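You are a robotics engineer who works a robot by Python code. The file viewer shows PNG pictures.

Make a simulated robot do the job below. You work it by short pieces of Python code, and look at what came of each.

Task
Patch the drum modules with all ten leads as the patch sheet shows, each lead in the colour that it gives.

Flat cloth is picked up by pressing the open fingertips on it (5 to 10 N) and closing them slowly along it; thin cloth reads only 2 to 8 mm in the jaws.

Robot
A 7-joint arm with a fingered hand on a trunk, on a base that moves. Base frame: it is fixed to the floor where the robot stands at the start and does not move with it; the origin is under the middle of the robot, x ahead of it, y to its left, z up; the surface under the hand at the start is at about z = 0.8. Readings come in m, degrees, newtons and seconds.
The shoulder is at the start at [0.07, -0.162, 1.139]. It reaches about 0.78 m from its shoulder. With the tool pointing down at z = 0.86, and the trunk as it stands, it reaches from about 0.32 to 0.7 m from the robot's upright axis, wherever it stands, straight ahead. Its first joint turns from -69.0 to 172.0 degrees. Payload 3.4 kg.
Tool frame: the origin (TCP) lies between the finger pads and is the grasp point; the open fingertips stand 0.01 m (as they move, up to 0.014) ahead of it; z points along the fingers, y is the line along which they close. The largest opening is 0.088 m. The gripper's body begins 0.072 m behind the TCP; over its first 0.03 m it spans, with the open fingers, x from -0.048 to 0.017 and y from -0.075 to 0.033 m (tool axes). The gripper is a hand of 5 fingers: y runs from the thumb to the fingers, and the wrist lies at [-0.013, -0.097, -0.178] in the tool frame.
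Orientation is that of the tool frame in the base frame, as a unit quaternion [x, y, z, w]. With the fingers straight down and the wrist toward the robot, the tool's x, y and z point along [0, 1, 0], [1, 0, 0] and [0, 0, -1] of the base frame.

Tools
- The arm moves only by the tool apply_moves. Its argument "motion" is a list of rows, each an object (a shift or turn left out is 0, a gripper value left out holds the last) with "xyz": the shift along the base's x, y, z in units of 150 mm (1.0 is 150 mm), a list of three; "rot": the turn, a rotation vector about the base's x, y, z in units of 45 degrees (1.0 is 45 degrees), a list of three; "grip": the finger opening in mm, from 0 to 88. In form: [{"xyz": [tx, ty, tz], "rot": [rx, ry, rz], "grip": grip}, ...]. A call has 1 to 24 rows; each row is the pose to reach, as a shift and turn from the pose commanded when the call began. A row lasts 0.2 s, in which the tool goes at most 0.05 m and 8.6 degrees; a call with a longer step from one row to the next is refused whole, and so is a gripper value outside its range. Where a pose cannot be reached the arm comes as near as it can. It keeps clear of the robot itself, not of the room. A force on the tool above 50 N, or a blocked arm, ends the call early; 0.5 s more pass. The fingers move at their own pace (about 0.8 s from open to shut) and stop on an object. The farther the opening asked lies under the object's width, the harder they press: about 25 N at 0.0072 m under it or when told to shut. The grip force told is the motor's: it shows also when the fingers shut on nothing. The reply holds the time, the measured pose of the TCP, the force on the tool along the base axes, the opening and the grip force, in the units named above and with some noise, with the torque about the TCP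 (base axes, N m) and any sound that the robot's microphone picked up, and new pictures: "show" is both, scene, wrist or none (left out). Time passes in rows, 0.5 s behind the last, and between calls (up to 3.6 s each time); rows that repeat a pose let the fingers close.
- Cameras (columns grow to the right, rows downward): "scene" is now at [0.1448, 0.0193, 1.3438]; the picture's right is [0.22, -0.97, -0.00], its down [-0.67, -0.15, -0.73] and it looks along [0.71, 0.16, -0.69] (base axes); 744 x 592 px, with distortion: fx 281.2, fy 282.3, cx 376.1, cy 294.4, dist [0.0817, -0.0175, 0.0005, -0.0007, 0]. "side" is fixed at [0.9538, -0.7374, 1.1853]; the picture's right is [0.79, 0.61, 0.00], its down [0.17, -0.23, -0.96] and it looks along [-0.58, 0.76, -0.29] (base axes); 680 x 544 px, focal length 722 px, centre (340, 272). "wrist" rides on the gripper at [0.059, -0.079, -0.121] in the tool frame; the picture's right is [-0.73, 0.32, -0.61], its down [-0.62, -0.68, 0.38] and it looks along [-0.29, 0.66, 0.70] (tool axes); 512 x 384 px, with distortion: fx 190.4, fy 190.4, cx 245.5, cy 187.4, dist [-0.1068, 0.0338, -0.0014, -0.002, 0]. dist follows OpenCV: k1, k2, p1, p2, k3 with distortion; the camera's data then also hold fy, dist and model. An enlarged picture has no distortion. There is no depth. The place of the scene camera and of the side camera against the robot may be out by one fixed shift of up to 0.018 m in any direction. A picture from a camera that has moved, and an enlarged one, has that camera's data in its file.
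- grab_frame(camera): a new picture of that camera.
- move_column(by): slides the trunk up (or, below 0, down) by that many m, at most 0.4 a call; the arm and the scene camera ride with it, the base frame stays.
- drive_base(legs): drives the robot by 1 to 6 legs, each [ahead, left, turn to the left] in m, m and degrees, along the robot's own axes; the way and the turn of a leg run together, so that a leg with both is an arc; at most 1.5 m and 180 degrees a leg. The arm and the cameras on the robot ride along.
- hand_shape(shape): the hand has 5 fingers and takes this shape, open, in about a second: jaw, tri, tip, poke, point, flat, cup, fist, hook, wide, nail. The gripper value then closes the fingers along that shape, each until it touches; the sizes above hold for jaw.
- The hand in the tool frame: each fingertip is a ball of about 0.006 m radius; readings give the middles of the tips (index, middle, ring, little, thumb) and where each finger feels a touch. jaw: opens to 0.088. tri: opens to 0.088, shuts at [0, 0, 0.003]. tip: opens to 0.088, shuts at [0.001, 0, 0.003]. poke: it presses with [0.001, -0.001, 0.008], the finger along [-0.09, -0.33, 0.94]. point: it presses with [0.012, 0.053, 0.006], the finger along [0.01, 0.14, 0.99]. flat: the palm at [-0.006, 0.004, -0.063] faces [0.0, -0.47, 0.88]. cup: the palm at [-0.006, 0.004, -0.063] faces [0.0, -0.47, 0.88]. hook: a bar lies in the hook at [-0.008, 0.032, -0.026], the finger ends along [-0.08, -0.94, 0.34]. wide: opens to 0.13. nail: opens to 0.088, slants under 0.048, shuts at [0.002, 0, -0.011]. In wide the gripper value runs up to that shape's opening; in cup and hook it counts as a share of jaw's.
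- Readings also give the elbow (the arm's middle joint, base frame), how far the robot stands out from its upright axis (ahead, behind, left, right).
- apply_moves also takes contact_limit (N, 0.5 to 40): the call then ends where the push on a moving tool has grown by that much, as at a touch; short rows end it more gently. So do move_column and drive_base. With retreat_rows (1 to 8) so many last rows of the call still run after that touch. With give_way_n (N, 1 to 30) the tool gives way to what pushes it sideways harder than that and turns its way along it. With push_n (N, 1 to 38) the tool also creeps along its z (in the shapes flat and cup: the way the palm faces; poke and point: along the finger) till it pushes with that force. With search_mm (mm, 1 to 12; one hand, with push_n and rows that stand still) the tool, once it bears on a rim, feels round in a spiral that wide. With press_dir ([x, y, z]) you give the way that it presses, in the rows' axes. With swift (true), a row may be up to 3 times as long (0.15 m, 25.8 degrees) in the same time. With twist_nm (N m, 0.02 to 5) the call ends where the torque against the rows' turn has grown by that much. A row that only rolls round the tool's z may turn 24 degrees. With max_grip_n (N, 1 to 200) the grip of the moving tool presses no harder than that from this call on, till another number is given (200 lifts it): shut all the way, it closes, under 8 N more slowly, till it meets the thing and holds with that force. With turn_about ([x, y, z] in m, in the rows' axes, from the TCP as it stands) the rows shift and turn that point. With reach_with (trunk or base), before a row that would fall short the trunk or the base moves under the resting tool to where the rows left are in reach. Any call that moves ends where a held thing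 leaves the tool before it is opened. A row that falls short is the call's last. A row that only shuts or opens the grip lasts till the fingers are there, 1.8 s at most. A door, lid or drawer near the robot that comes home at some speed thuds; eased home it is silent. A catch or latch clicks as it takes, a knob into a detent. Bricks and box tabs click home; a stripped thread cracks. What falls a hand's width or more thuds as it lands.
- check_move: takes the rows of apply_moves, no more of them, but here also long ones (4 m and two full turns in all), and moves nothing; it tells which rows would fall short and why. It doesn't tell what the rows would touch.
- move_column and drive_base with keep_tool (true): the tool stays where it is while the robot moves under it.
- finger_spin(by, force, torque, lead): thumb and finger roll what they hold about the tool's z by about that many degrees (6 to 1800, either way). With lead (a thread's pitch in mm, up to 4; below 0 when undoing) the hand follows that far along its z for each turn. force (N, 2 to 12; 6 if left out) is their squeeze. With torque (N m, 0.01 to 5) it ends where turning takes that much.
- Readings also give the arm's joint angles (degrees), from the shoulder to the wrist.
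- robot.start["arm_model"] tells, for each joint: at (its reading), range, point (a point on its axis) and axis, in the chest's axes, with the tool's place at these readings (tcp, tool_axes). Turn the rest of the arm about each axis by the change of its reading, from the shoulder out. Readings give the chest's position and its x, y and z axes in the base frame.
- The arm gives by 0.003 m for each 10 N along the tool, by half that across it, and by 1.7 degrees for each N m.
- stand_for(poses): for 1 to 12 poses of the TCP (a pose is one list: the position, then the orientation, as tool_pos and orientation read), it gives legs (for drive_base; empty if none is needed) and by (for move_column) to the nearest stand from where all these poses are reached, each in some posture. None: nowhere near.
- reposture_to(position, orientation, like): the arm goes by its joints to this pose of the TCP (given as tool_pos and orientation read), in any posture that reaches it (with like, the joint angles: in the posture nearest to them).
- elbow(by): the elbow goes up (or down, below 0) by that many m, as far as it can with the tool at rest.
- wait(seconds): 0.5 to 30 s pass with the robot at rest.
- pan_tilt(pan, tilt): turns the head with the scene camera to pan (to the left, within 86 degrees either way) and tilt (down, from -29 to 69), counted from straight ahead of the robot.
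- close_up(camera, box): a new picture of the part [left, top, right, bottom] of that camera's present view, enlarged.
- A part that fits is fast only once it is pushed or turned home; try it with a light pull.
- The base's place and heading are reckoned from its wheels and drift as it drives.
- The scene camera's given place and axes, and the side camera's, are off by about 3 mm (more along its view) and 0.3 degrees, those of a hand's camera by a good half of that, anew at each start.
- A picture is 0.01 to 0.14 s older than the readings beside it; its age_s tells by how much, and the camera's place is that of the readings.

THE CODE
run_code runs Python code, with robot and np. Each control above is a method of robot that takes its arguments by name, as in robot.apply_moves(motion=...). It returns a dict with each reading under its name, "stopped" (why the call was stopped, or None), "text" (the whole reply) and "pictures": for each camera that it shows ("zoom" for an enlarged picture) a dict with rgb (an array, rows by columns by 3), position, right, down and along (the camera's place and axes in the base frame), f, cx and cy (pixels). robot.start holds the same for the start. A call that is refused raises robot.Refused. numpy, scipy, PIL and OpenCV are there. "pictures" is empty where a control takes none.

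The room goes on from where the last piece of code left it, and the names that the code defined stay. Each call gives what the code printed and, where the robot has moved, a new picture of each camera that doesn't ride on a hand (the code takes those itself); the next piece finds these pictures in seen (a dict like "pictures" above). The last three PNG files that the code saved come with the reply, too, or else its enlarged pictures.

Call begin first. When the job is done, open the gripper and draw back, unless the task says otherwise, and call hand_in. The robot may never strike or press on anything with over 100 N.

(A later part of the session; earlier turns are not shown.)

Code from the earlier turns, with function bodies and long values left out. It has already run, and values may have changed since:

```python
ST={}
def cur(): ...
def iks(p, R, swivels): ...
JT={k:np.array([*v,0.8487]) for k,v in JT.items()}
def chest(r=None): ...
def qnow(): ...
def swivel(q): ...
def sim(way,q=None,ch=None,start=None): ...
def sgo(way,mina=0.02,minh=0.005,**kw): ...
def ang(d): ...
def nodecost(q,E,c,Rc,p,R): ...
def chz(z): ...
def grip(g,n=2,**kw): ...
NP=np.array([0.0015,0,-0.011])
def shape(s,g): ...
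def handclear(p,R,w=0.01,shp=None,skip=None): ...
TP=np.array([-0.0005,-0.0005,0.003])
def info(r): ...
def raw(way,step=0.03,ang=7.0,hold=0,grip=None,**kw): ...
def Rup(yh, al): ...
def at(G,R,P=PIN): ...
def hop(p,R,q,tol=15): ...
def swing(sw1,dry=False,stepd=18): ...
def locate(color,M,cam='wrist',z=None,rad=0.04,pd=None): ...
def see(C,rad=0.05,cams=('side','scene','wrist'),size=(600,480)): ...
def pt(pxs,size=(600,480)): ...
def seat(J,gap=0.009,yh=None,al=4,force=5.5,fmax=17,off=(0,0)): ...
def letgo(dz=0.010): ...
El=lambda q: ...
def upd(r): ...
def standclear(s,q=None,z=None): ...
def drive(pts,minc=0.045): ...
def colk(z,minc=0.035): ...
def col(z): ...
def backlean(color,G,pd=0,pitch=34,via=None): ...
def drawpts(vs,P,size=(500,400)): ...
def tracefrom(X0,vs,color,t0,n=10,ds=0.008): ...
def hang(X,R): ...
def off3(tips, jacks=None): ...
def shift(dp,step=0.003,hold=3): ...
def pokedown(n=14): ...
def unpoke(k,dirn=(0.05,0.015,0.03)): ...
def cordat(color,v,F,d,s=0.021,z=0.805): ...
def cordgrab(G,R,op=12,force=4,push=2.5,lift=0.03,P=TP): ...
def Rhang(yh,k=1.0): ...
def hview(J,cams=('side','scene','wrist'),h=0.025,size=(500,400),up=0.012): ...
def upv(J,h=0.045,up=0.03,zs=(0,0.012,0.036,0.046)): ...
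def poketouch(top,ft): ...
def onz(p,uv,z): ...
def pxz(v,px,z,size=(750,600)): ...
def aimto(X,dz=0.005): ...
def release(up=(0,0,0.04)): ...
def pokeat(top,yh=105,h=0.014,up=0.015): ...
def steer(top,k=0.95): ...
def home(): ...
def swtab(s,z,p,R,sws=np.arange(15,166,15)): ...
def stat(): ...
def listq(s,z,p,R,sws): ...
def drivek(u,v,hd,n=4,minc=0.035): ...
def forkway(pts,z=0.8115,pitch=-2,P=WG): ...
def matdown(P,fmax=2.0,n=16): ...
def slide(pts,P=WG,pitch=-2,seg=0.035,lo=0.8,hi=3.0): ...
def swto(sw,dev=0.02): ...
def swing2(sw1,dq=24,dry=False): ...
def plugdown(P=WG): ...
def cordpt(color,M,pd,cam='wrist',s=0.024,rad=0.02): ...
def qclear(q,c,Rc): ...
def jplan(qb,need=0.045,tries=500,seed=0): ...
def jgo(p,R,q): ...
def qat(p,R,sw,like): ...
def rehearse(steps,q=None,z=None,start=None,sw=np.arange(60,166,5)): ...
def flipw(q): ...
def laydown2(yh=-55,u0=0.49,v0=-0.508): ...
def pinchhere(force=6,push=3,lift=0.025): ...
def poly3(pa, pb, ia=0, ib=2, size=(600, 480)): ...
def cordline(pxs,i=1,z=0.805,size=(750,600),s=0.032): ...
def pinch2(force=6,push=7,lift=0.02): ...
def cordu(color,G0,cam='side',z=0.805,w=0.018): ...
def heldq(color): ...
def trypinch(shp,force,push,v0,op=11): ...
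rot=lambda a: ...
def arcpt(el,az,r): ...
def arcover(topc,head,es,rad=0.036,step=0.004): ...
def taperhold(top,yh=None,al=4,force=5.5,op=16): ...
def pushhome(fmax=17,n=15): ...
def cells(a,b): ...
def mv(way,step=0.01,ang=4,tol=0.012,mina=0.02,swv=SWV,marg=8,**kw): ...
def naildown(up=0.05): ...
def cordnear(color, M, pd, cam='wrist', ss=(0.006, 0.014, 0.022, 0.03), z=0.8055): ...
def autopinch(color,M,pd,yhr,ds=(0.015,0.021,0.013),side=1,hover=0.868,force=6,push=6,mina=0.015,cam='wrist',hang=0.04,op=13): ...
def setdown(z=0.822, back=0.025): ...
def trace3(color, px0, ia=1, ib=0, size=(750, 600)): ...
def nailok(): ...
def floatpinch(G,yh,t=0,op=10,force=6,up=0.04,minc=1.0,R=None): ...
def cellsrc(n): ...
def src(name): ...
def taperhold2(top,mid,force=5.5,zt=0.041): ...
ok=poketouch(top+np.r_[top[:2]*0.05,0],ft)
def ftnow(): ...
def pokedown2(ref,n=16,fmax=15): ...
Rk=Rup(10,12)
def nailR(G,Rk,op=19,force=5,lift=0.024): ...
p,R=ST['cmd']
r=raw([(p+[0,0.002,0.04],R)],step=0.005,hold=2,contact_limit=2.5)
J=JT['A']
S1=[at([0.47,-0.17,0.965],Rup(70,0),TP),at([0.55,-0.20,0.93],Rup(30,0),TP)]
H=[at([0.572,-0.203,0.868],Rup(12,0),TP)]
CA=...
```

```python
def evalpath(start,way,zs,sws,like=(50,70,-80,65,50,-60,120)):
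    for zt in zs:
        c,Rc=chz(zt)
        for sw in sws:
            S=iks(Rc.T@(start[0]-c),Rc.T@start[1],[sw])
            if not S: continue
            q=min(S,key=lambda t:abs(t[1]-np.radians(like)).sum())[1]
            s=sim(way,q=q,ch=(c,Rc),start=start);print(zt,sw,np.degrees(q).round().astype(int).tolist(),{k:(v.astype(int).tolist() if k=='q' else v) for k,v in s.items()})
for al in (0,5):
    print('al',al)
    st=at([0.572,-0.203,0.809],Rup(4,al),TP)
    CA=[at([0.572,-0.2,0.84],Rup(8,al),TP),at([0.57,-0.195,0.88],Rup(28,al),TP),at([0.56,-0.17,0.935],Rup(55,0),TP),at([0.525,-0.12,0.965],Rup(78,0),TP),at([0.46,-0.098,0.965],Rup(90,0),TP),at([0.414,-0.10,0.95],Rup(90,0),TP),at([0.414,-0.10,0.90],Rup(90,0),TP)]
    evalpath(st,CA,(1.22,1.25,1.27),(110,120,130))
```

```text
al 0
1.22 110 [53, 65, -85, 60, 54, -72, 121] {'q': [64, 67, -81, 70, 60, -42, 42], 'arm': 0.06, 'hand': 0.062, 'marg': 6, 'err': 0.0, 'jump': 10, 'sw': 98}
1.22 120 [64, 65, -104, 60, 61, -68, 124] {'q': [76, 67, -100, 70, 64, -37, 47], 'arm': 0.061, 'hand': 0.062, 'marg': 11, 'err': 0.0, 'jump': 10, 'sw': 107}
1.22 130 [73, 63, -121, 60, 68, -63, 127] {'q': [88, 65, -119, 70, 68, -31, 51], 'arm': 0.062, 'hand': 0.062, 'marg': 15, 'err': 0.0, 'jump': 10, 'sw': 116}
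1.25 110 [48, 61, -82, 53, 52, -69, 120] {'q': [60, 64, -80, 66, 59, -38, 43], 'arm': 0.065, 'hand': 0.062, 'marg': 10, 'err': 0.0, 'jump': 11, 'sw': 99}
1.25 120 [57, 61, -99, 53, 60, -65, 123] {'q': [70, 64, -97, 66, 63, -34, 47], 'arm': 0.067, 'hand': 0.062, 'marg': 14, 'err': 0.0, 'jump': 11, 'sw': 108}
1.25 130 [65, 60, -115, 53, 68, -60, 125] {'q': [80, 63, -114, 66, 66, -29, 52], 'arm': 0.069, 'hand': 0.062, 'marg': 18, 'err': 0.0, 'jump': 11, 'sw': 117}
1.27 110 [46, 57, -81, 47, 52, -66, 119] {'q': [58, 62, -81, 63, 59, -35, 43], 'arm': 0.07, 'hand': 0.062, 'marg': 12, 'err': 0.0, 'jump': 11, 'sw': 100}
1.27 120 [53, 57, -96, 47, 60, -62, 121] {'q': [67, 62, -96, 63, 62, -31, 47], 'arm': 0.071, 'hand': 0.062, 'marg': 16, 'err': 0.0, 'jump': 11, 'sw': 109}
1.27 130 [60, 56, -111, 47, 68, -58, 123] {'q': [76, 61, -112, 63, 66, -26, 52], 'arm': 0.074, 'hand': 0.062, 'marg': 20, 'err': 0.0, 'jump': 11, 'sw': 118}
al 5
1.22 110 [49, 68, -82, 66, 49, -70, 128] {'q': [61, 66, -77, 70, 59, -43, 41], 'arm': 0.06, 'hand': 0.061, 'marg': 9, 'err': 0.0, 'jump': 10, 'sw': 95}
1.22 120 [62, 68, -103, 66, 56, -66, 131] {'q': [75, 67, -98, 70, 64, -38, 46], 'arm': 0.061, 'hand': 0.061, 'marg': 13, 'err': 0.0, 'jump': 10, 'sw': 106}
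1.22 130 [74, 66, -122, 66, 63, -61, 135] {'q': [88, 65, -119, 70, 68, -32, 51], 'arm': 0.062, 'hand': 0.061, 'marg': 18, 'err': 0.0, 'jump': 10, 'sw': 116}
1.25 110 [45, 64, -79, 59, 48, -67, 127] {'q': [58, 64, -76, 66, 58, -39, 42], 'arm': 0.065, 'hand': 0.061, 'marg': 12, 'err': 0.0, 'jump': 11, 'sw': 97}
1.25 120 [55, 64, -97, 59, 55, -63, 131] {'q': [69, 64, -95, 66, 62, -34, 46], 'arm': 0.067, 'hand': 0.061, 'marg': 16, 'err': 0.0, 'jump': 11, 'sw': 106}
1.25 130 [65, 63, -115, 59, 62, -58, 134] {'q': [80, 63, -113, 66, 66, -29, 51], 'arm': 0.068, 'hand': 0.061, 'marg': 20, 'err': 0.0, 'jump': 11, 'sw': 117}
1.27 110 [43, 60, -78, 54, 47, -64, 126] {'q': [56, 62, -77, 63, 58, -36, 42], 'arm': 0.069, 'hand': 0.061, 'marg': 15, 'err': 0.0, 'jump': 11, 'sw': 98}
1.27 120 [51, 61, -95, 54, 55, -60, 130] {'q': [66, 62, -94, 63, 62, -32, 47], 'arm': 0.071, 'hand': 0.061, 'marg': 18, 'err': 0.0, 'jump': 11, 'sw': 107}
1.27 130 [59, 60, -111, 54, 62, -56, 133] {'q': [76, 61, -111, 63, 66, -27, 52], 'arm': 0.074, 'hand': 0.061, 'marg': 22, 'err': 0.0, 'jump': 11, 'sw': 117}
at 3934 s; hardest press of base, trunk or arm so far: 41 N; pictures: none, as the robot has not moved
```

```python
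colk(1.272);mv([at([0.572,-0.203,0.868],Rup(30,0),TP)],step=0.012,swv=np.arange(100,125,5),marg=5);stat()
swing(124,stepd=8);stat();mv([at([0.572,-0.203,0.868],Rup(6,0),TP)],swv=np.arange(115,135,5),hold=2);stat()
print(sim([at([0.572,-0.203,0.809],Rup(2,0),TP)]));src('pinch2')
ok=autopinch('r',(0.575,-0.165),88,(0,20),hang=0.035);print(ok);stat()
see(cur()[0]+[0,0.008,-0.03],0.05,cams=('side','scene','wrist'))
```

```text
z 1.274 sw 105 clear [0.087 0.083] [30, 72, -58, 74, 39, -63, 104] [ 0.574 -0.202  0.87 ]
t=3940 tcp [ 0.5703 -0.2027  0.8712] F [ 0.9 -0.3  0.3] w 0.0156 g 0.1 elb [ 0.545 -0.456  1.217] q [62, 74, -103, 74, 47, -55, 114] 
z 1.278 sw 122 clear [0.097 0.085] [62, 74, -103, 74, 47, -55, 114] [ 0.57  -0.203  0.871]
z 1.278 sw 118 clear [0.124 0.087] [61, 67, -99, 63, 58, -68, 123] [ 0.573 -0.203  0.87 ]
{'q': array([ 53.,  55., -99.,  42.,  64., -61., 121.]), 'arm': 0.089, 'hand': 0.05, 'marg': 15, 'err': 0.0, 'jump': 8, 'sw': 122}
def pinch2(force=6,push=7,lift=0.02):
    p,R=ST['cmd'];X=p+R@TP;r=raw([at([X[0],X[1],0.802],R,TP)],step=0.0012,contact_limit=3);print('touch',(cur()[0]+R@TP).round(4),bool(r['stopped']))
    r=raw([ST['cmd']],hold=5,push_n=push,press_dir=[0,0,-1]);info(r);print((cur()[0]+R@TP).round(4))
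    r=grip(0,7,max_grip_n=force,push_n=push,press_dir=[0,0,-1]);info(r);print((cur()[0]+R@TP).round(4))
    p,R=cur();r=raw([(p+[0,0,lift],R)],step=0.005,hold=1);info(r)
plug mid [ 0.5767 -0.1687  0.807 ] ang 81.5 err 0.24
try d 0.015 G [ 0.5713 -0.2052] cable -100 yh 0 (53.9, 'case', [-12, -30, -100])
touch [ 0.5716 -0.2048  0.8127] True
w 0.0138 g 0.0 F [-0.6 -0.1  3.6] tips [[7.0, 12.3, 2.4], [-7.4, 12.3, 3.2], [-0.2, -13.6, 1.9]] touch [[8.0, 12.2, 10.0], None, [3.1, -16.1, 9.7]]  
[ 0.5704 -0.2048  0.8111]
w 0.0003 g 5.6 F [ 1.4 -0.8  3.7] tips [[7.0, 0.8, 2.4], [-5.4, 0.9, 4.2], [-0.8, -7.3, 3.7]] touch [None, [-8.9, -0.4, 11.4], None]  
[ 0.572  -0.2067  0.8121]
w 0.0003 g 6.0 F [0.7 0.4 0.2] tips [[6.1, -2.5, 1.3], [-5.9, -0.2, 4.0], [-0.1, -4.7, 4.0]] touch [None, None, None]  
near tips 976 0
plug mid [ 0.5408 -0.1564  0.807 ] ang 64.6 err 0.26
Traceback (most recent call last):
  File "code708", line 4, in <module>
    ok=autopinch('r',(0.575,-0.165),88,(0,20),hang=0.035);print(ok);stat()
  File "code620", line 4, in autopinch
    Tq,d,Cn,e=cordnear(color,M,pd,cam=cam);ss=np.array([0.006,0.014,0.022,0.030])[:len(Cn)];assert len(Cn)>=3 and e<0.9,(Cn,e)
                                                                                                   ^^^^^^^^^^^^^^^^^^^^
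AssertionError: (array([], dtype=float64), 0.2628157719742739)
at 3957 s; hardest press of base, trunk or arm so far: 41 N; pictures: scene, side, 5512_zoom.png, 5514_zoom.png, 5520_zoom.png
```

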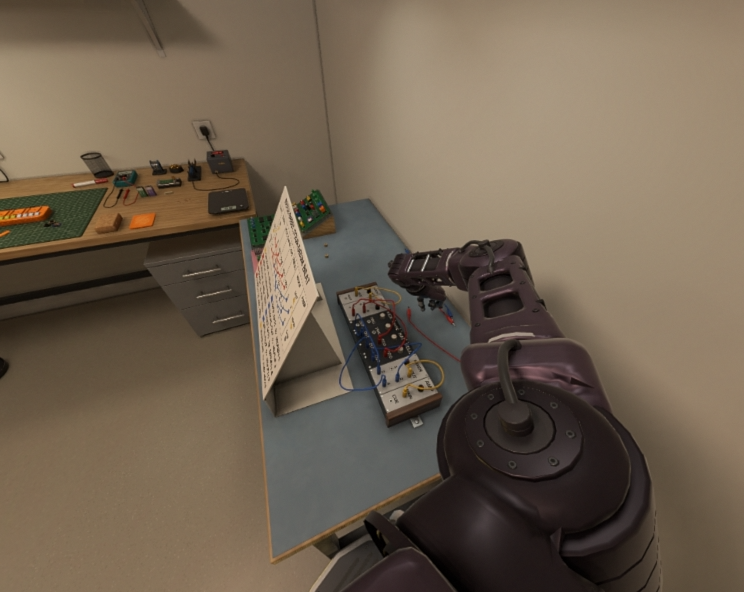

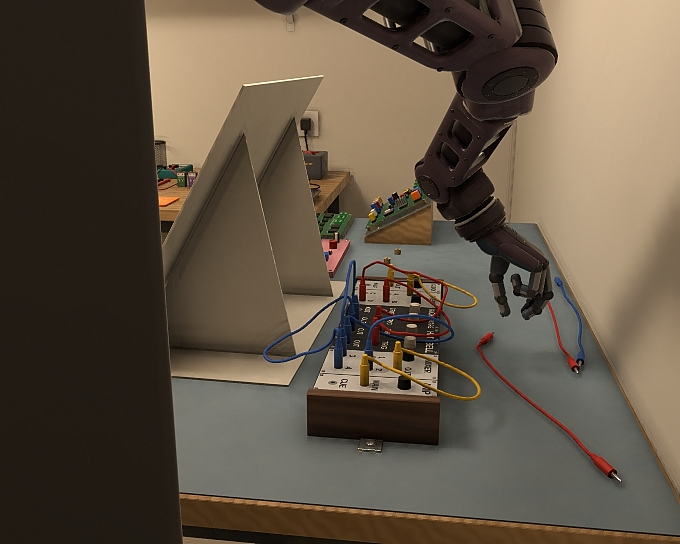

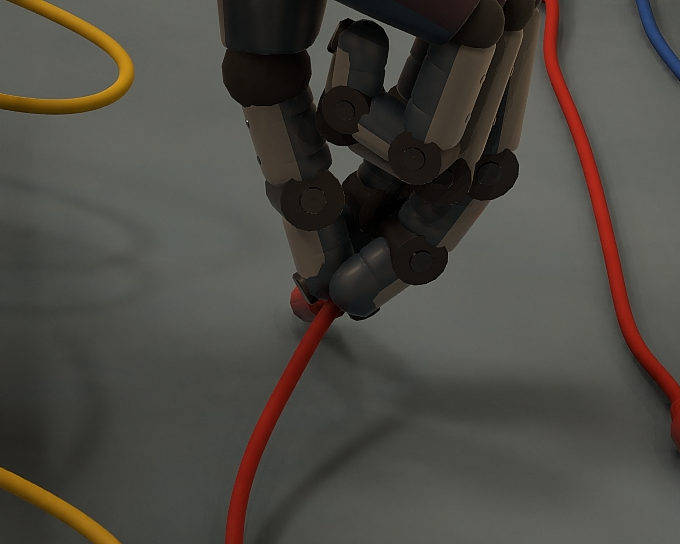

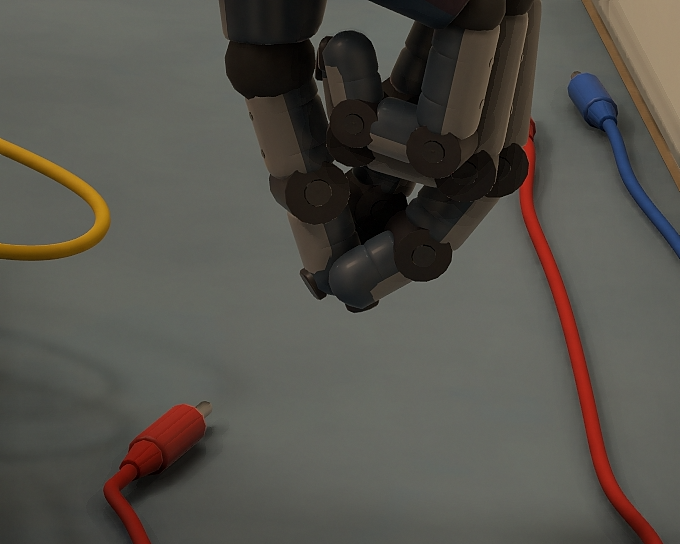

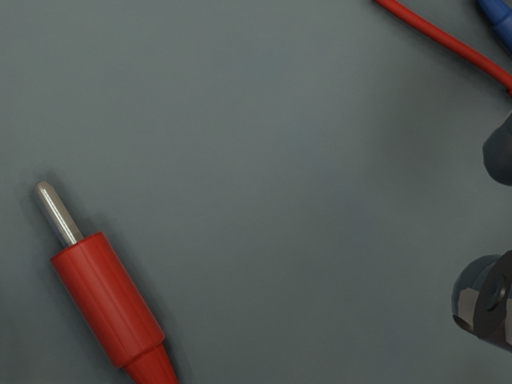

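```python
shape('nail',19);sw_=np.arange(110,140,5)
mv([at([0.548,-0.165,0.86],Rup(-5,10),NP)],swv=sw_,hold=2);stat()
F,d,e,v=locate('r',np.array([0.541,-0.156,0.807]),'wrist',pd=65,rad=0.03);G=F-0.012*d
for yh in (-20,-12,-5):
    Rk=Rup(yh,10);s=sim([at(G+[0,0,0.03],Rk,NP),at(G-[0,0,0.002],Rk,NP)]);print(yh,s,handclear(*at(G,Rk,NP),0.019,'nail')[1:])
    if s['err']<0.001 and s['marg']>=7: break
else: raise RuntimeError('reach')
nailR(G,Rk)
mv([at([0.582,-0.172,0.826],Rup(2,10),NP)],swv=sw_);naildown(0.045);stat()
mv([at([0.581,-0.205,0.862],Rup(2,5),NP)],swv=sw_,hold=2)
see([0.58,-0.195,0.807],0.04)
```

```text
z 1.278 sw 113 clear [0.121 0.061] [57, 55, -93, 47, 56, -67, 134] [ 0.545 -0.163  0.846]
plug mid [ 0.541  -0.1559  0.807 ] ang 65.1 err 0.23
-20 {'q': array([ 52.,  38., -92.,  16.,  65., -66., 132.]), 'arm': 0.075, 'hand': 0.017, 'marg': 13, 'err': 0.0335, 'jump': 21, 'sw': 114} [(13.2, 'case', [-12, -30, -100]), (20.3, 'knob', [-12, -41, -113])]
-12 {'q': array([ 51.,  36., -91.,  11.,  64., -59., 125.]), 'arm': 0.07, 'hand': 0.013, 'marg': 9, 'err': 0.0201, 'jump': 36, 'sw': -63} [(14.0, 'case', [4, -36, -40]), (22.1, 'knob', [-12, -41, -113])]
-5 {'q': array([ 51.,  39., -93.,  15.,  63., -55., 123.]), 'arm': 0.067, 'hand': 0.012, 'marg': 13, 'err': 0.011, 'jump': 16, 'sw': 116} [(13.6, 'case', [4, -36, -40]), (24.7, 'knob', [-12, -41, -113])]
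Traceback (most recent call last):
  File "code709", line 7, in <module>
    else: raise RuntimeError('reach')
          ^^^^^^^^^^^^^^^^^^^^^^^^^^^
RuntimeError: reach
at 3963 s; hardest press of base, trunk or arm so far: 41 N; pictures: scene, side, 5528_zoom.png
```

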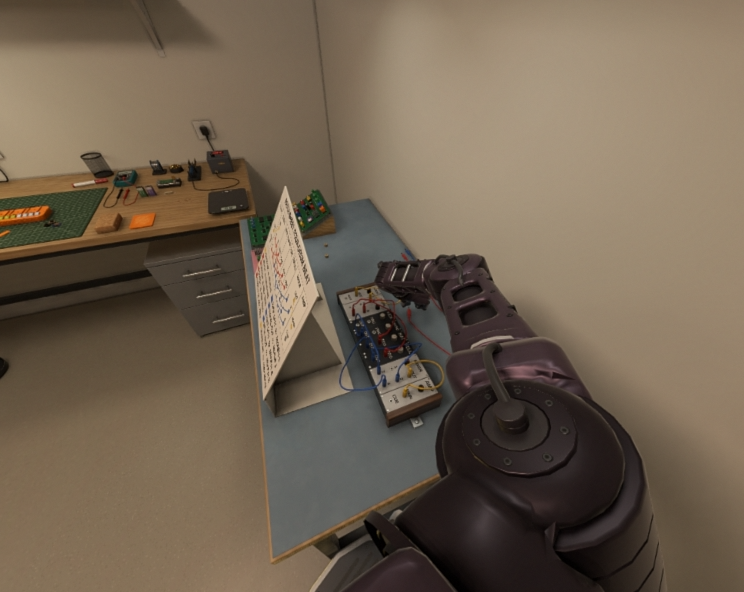

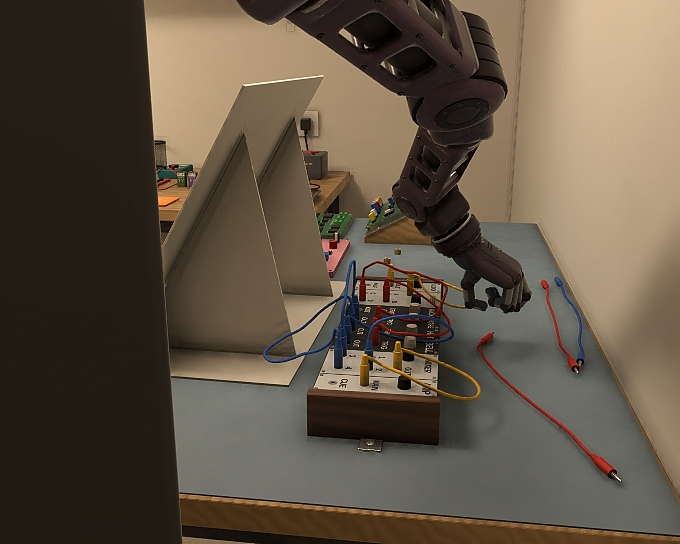

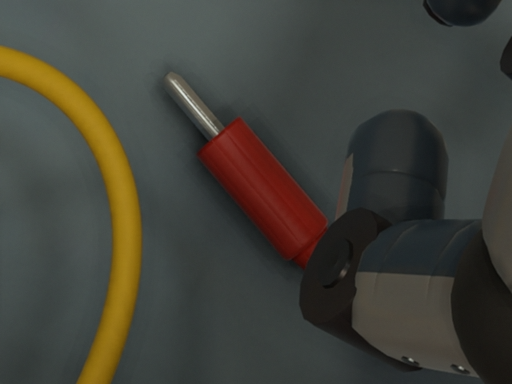

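```python
colk(1.215);stat();swing(127,stepd=7);stat()
for yh in (-14,-8,-2):
    Rk=Rup(yh,10);s=sim([at(G+[0,0,0.03],Rk,NP),at(G-[0,0,0.002],Rk,NP)]);print(yh,s,handclear(*at(G,Rk,NP),0.019,'nail')[1:])
    if s['err']<0.001 and s['marg']>=7: break
else: raise RuntimeError('reach')
nailR(G,Rk)
mv([at([0.582,-0.172,0.826],Rup(4,10),NP)],swv=sw_,marg=6);naildown(0.04);stat();colk(1.25)
mv([at([0.581,-0.205,0.86],Rup(4,5),NP)],swv=sw_,hold=2,marg=6);stat()
see([0.58,-0.195,0.807],0.04)
```

```text
z 1.219 sw 111 clear [0.122 0.062] [66, 64, -96, 62, 56, -75, 136] [ 0.547 -0.164  0.847]
Traceback (most recent call last):
  File "code710", line 1, in <module>
    colk(1.215);stat();swing(127,stepd=7);stat()
                       ~~~~~^^^^^^^^^^^^^
  File "code167", line 11, in swing
    else: assert nc[1]>0.025 and nc[3]>0.015 and nc[4]>9 and j<60,(s,nc,j)
                 ^^^^^^^^^^^^^^^^^^^^^^^^^^^^^^^^^^^^^^^^^^^^^^^^
AssertionError: (np.float64(116.13781628004452), (np.float64(0.4186766957410112), np.float64(0.14342886401336258), np.float64(0.06254984667425352), np.float64(0.18300254294325596), np.float64(8.823692175340753)), np.float64(9.519654721305807))
at 3964 s; hardest press of base, trunk or arm so far: 41 N; pictures: scene, side
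```

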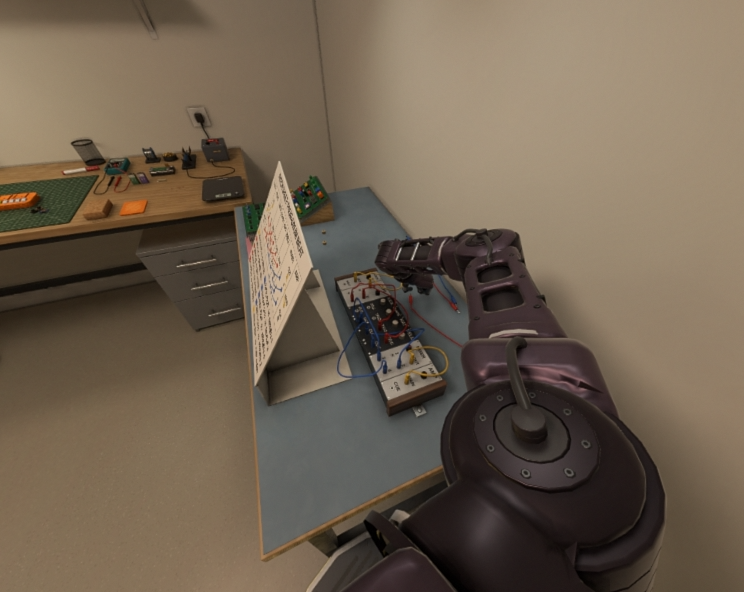

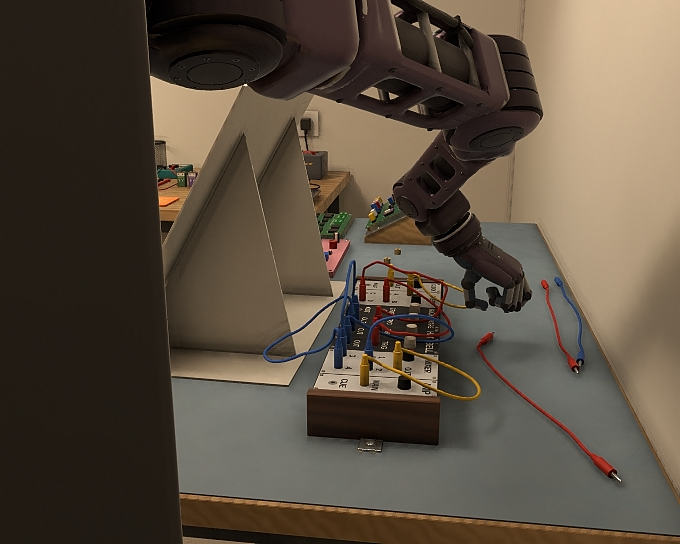

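```python
def swg(sw1):
    p,R=ST['cmd'];c,Rc=chest();s0=swivel(qnow())
    if abs(sw1-s0)<3: return
    n=int(np.ceil(abs(sw1-s0)/3));q=qnow();L=[];ql=q
    for s in np.linspace(s0,sw1,n+1)[1:]:
        S=iks(Rc.T@(p-c),Rc.T@R,[s])
        if not S: print('swg: none at',s);break
        _,qn,E=min(S,key=lambda t:abs(t[1]-q).max());nc=nodecost(qn,E,c,Rc,p,R)
        if not(nc[1]>0.025 and nc[3]>0.015 and nc[4]>3 and np.degrees(abs(qn-q)).max()<40): print('swg: stop at',round(s),np.round(nc,3));break
        if np.degrees(abs(qn-ql)).max()>30 and q is not ql: L.append(q);ql=q
        q=qn
    if q is not ql: L.append(q)
    for q in L: hop(p,R,q)
swg(128);stat()
for yh in (-14,-8,-2):
    Rk=Rup(yh,10);s=sim([at(G+[0,0,0.03],Rk,NP),at(G-[0,0,0.002],Rk,NP)]);print(yh,s,handclear(*at(G,Rk,NP),0.019,'nail')[1:])
    if s['err']<0.001 and s['marg']>=6: break
else: raise RuntimeError('reach')
nailR(G,Rk)
mv([at([0.582,-0.172,0.826],Rup(4,10),NP)],swv=sw_,marg=5);naildown(0.04);stat();colk(1.25)
mv([at([0.581,-0.205,0.86],Rup(4,5),NP)],swv=sw_,hold=2,marg=5);stat()
see([0.58,-0.195,0.807],0.04)
```

```text
z 1.222 sw 124 clear [0.122 0.065] [78, 62, -118, 61, 65, -68, 139] [ 0.549 -0.165  0.85 ]
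-14 {'q': array([  64.,   46., -114.,   31.,   78.,  -65.,  134.]), 'arm': 0.066, 'hand': 0.009, 'marg': 12, 'err': 0.0, 'jump': 10, 'sw': 129} [(14.2, 'case', [4, -36, -40]), (21.5, 'knob', [-12, -41, -113])]
touch [ 0.5419 -0.1568  0.8106] True
w 0.0048 g 4.8 F [-0.8 -0.1  0.8] tips [[2.9, 6.6, -9.5], [1.4, -11.3, -12.3]] touch [[4.2, 2.6, -9.8], [2.2, -6.4, -11.3]]  
w 0.0048 down [ 0.5824 -0.1703  0.8102]
z 1.222 sw 123 clear [0.114 0.076] [73, 68, -114, 64, 59, -61, 132] [ 0.584 -0.171  0.841]
z 1.248 sw 126 clear [0.114 0.079] [72, 70, -116, 69, 59, -63, 133] [ 0.582 -0.207  0.849]
at 3984 s; hardest press of base, trunk or arm so far: 41 N; pictures: scene, side, a.png
```

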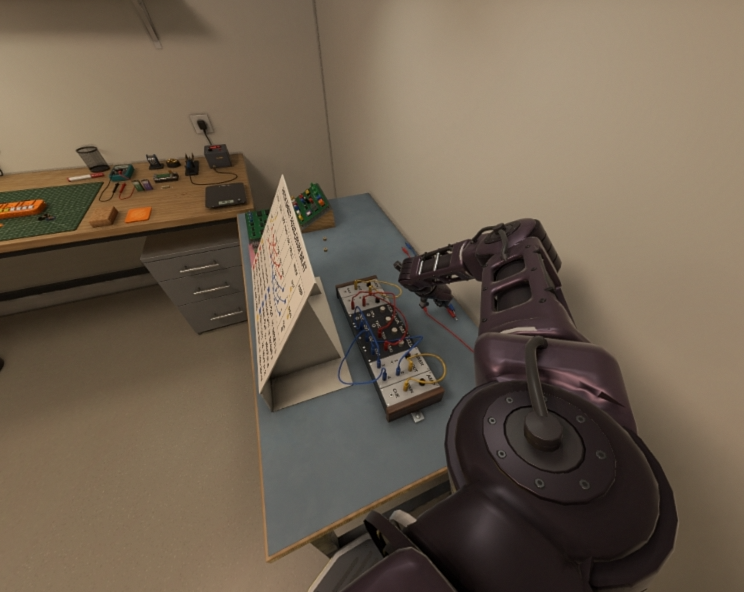

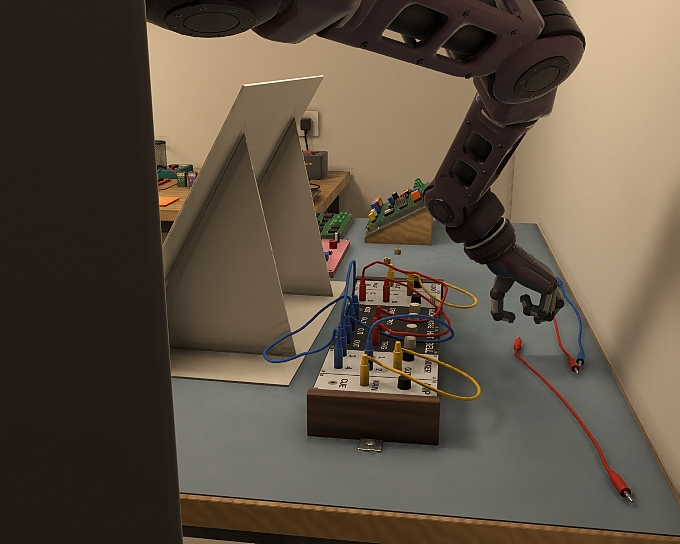

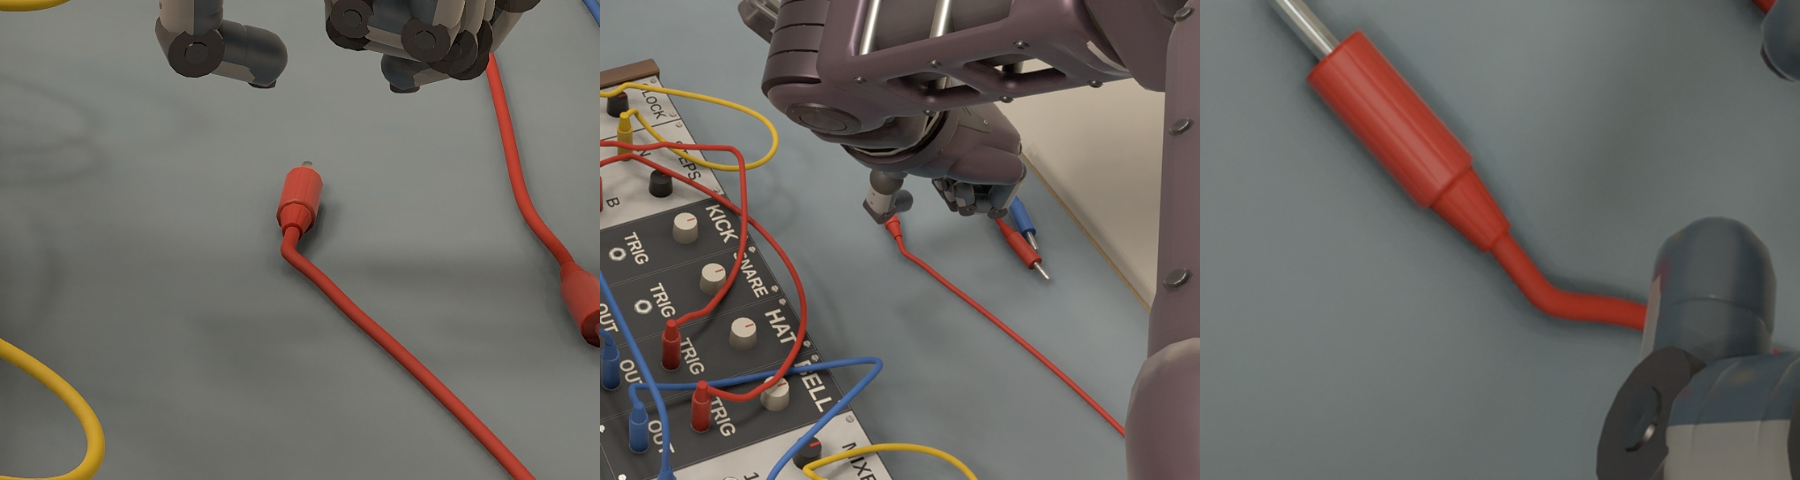

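```python
v=ST['vs'][2];Tq=pxz(v,(300,241),0.807,(600,480));K1=pxz(v,(350,303),0.8055,(600,480));print(Tq,K1,ang(K1-Tq),np.linalg.norm(K1-Tq))
def nailcord(G,Rk,op=12,force=5,push=3,lift=0.025):
    G=np.array([G[0],G[1],0.807])
    sgo([at(G+[0,0,0.03],Rk,NP)],quiet=True,grip=op,step=0.012);sgo([at(G+[0,0,0.009],Rk,NP)],step=0.008,quiet=True,minh=-0.003,contact_limit=4,hold=1)
    r=raw([at(G-[0,0,0.005],Rk,NP)],step=0.0012,contact_limit=3);print('touch',(cur()[0]+Rk@NP).round(4),bool(r['stopped']));info(r)
    r=grip(0,6,max_grip_n=force,push_n=push,press_dir=[0,0,-1]);info(r);p,R=cur()
    r=raw([(p+[0,0,lift],R)],step=0.005,hold=2);info(r)
dv=(K1-Tq)*[1,1,0];dv/=np.linalg.norm(dv);G=Tq+0.0075*dv;Rk=Rup(max(ang(dv)+90,-5),3)
print(sim([at([G[0],G[1],0.837],Rk,NP),at([G[0],G[1],0.805],Rk,NP)]))
nailcord(G,Rk);print(heldq('r'))
see(cur()[0]+Rk@NP+[0,0.008,-0.01],0.028)
```

```text
[ 0.5786 -0.1949  0.807 ] [ 0.5768 -0.2061  0.8055] -99.3248022692107 0.011438261600458816
{'q': array([  61.,   55., -114.,   44.,   73.,  -60.,  129.]), 'arm': 0.07, 'hand': 0.034, 'marg': 17, 'err': 0.0, 'jump': 8, 'sw': 132}
touch [ 0.5768 -0.2042  0.8107] True
w 0.0119 g 0.1 F [ 0.4 -0.5  0.9] tips [[1.6, 11.7, -11.3], [1.3, -13.1, -11.7]] touch [[5.4, 8.8, -5.2], [-1.9, -8.3, -5.2]]  stopped in row 9: the force on the tool changed by as much as was asked; the commanded pose now lies on the row's line, as far along as the tool got
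w 0.0002 g 5.2 F [ 1.9 -0.3  2.3] tips [[4.2, 4.1, -10.3], [1.3, -7.7, -11.2]] touch [[4.2, 5.8, -5.0], [-0.2, -3.4, -4.9]]  
w 0.0002 g 5.0 F [ 0.2 -0.2 -0. ] tips [[4.2, 4.1, -10.3], [1.3, -7.7, -11.2]] touch [None, None]  
1606
at 3993 s; hardest press of base, trunk or arm so far: 41 N; pictures: scene, side, a.png
```

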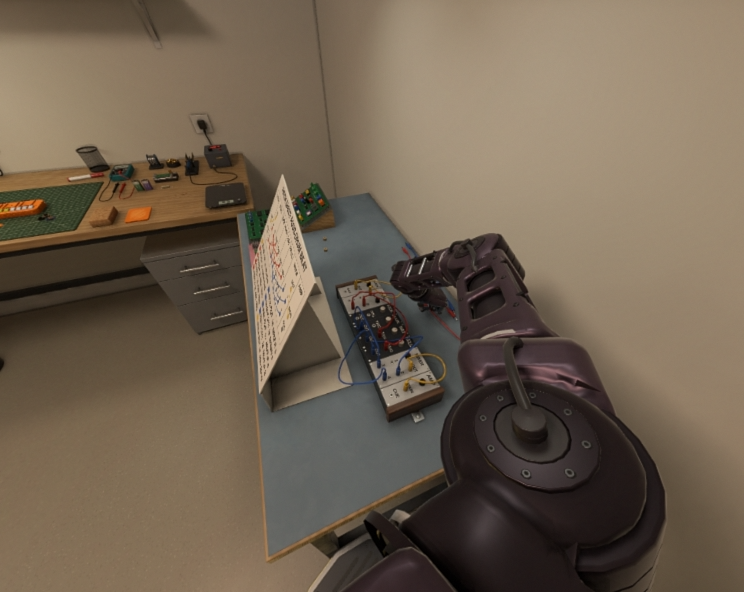

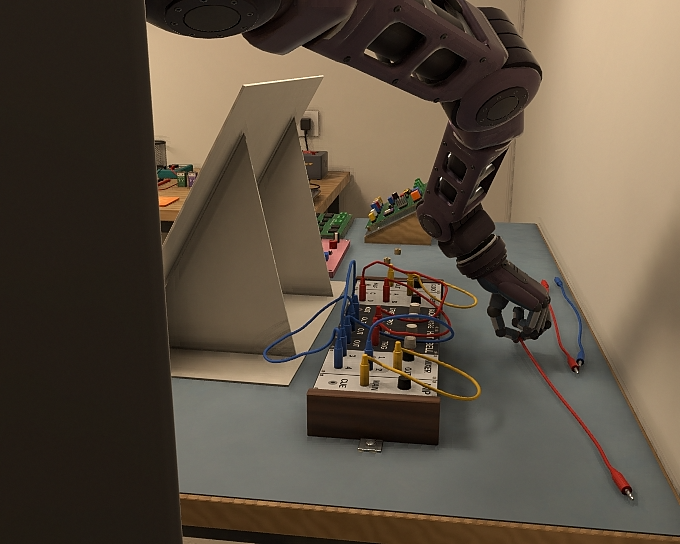

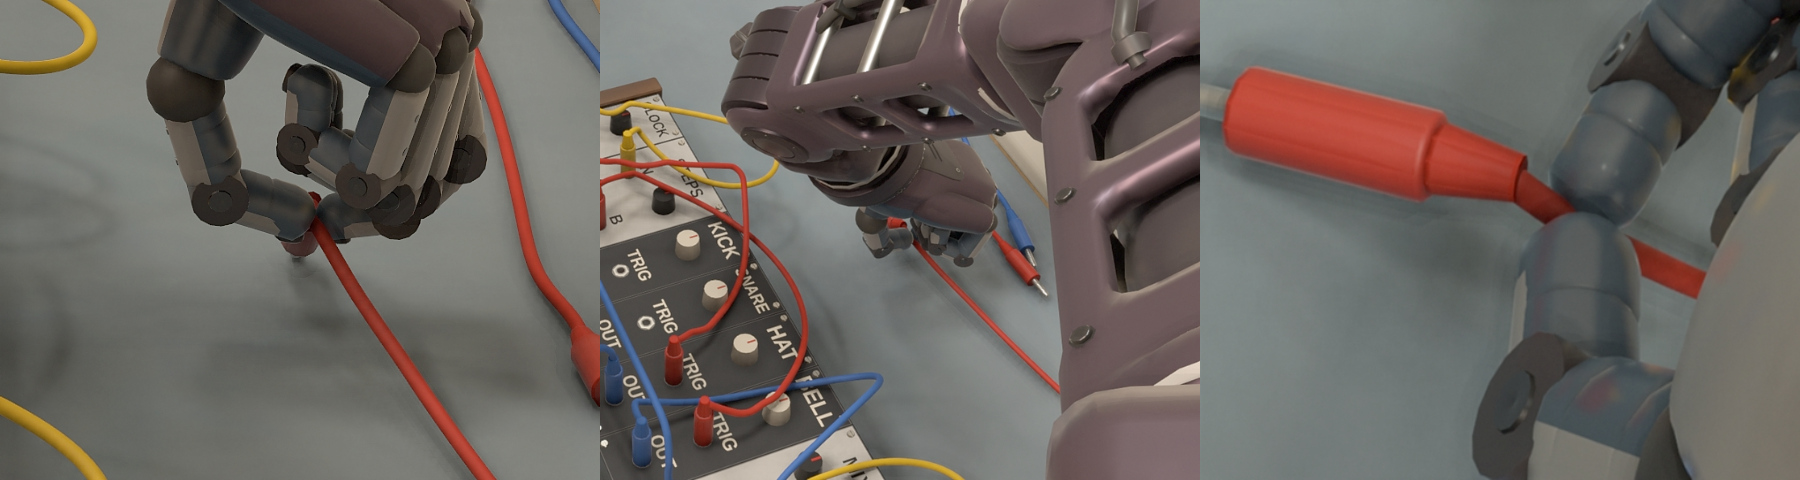

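```python
p,R=ST['cmd'];X=p+R@NP
r=raw([at([X[0],X[1],0.868],R,NP)],step=0.005,hold=6);info(r);print(heldq('r'))
see(cur()[0]+R@NP+[0,0.008,-0.02],0.035)
for yh in (80,95,110,125,140):
    R_=Rup(yh,0);print(yh,handclear(*at(J+[0,0,0.044]-0.009*R_[:,0],R_,NP),0.0,'nail'))
```

```text
w 0.0002 g 4.5 F [ 0.1 -0.1 -0.1] tips [[4.2, 4.1, -10.3], [1.3, -7.7, -11.2]] touch [None, None]  
6085
80 [(4.2, 'B', [2, -27, -13]), (15.1, 'IN', [2, 7, -10]), (15.2, 'CLK_OUT', [3, 25, -15])]
95 [(7.3, 'B', [2, -27, -13]), (11.7, 'CLK_OUT', [3, 25, -15]), (15.0, 'IN', [1, -9, -11])]
110 [(11.0, 'CLK_OUT', [3, 22, -13]), (12.7, 'IN', [1, -9, -11]), (12.8, 'B', [2, -27, -13])]
125 [(10.3, 'IN', [1, -15, -12]), (12.7, 'CLK_OUT', [3, 20, -11]), (19.2, 'B', [2, -27, -13])]
140 [(6.7, 'IN', [2, -27, -13]), (15.4, 'CLK_OUT', [-11, 25, -23]), (25.5, 'B', [2, -27, -13])]
at 3999 s; hardest press of base, trunk or arm so far: 41 N; pictures: scene, side, a.png
```

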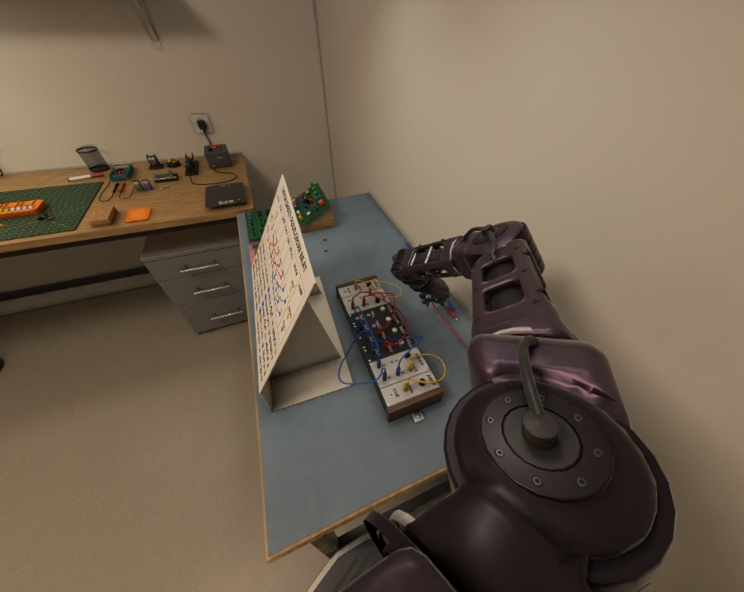

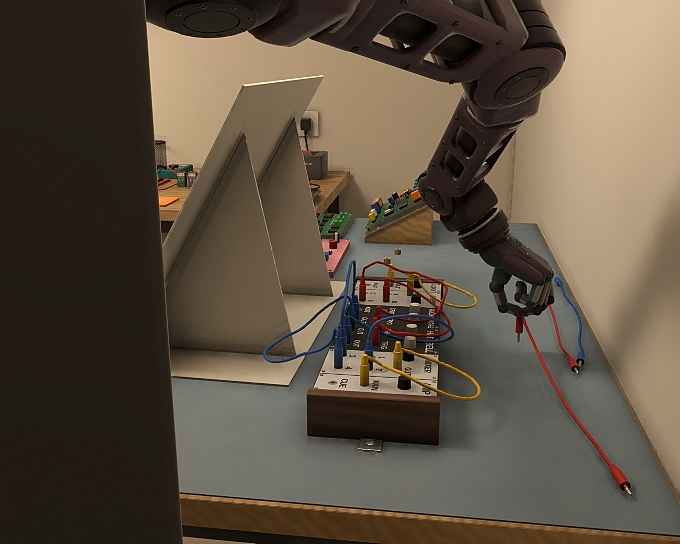

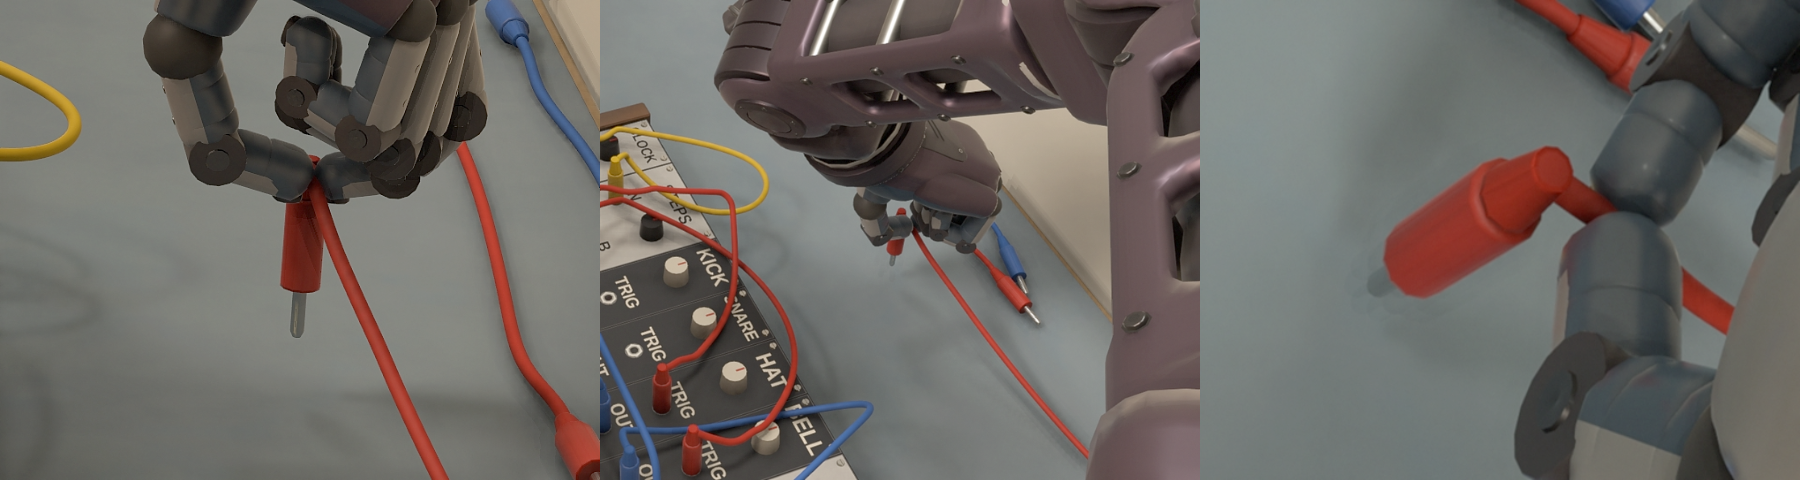

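```python
X,e=pt([(297,338),(892,266),(1374,291)]);Tq,e2=pt([None,(901,210),(1553,168)]);p,R=cur();offN=(X-p-R@NP)@R;print(X,e,Tq,e2,offN)
R2=Rup(100,0)
CA=[at([0.578,-0.19,0.895],Rup(22,2),NP),at([0.57,-0.16,0.93],Rup(48,0),NP),at([0.555,-0.11,0.96],Rup(72,0),NP),at([0.51,-0.075,0.975],Rup(92,0),NP),at([0.44,-0.06,0.985],R2,NP),at([0.385,-0.055,0.985],R2,NP),at([0.405,-0.09,0.965],R2,NP)]
s=sim(CA);print(s);assert s['err']<0.001 and s['marg']>6
sgo(CA,step=0.011,ang=4,quiet=True,contact_limit=None) if False else sgo(CA,step=0.011,ang=4,quiet=True)
print(heldq('r'));stat()
G1=J+[0,0,0.014]-R2@offN
sgo([at([G1[0],G1[1],0.945],R2,NP),at(G1,R2,NP)],step=0.006,hold=5,quiet=True,contact_limit=3);hview(J,h=0.04,up=0.028)
```

```text
[ 0.5787 -0.1912  0.8196] [1.  0.6 1.4] [ 0.5774 -0.1906  0.8684] [0.6 0.6] [ 0.0097 -0.0009  0.0487]
{'q': array([  86.,   66., -111.,   67.,   83.,  -32.,   25.]), 'arm': 0.083, 'hand': 0.076, 'marg': 13, 'err': 0.0, 'jump': 15, 'sw': 111}
3183
z 1.251 sw 110 clear [0.125 0.103] [86, 66, -110, 68, 81, -32, 26] [ 0.405 -0.091  0.953]
side [247 366] scene [257 322] wrist [173 237]
at 4013 s; hardest press of base, trunk or arm so far: 41 N; pictures: scene, side, a.png
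```

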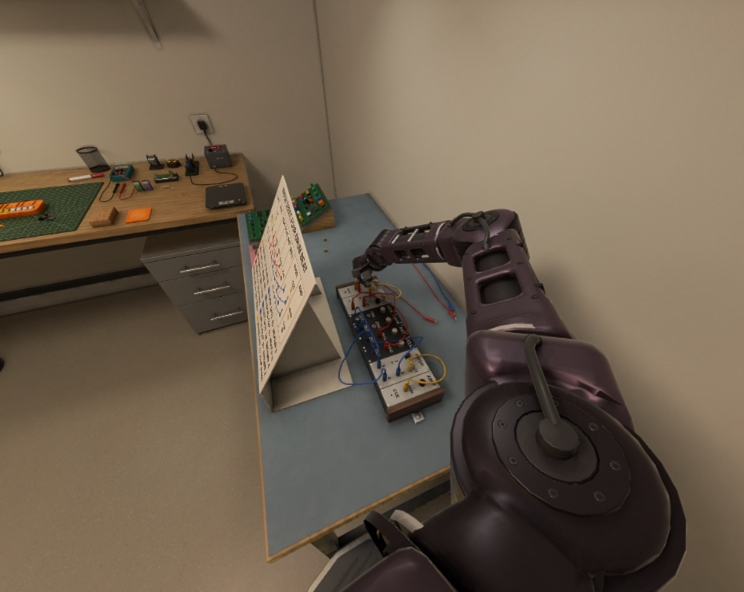

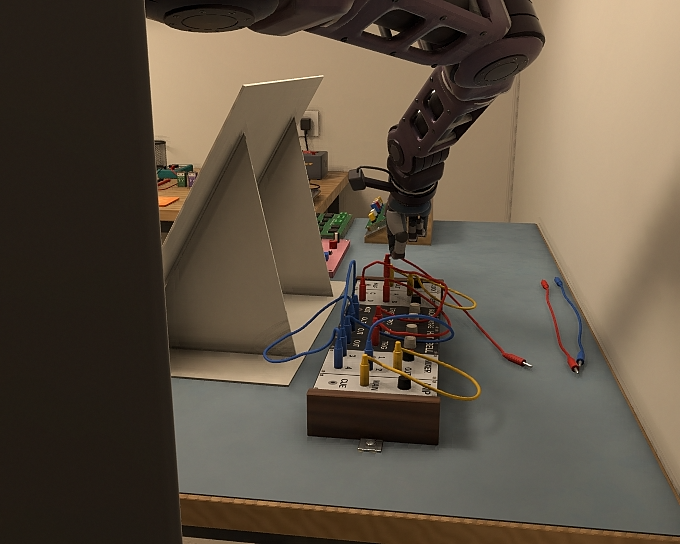

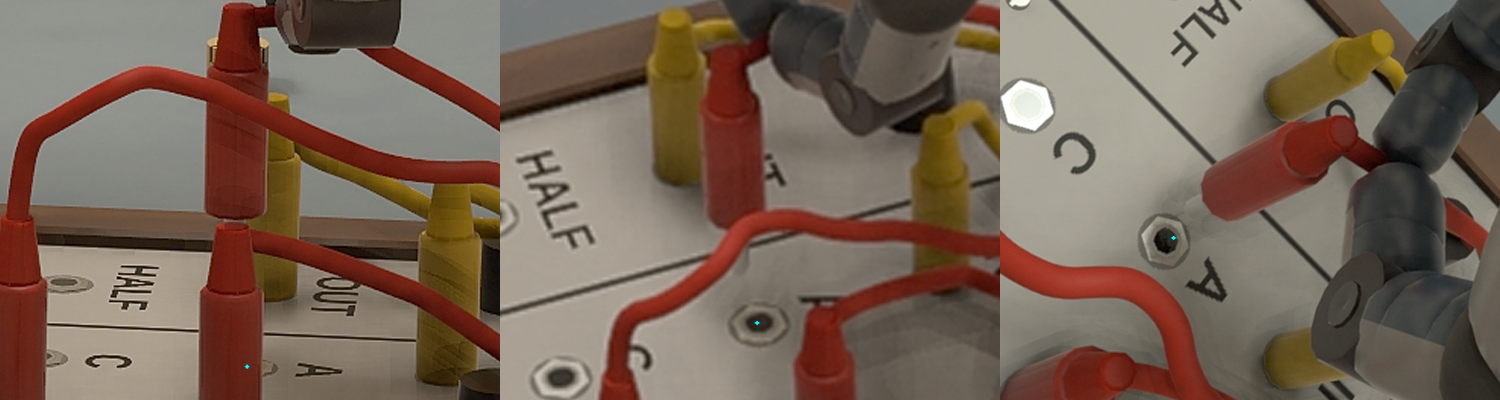

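```python
d=off3([(234,298),(241,266),(190,205)],[(249,367),(259,323),(165,240)])
shift([-d[0],-d[1],0],step=0.002,hold=1);shift([0,0,0.002-d[2]],step=0.002,hold=5);info(ST['r']);hview(J,h=0.018,up=0.009)
```

```text
tip - jack [-2.5  2.4 11.1] [0.5 0.8 0.4]
w 0.0002 g 5.3 F [0.8 0.2 0. ] tips [[4.2, 4.1, -10.3], [1.3, -7.7, -11.2]] touch [None, None]  
side [248 319] scene [255 287] wrist [193 229]
at 4016 s; hardest press of base, trunk or arm so far: 41 N; pictures: scene, side, a.png
```

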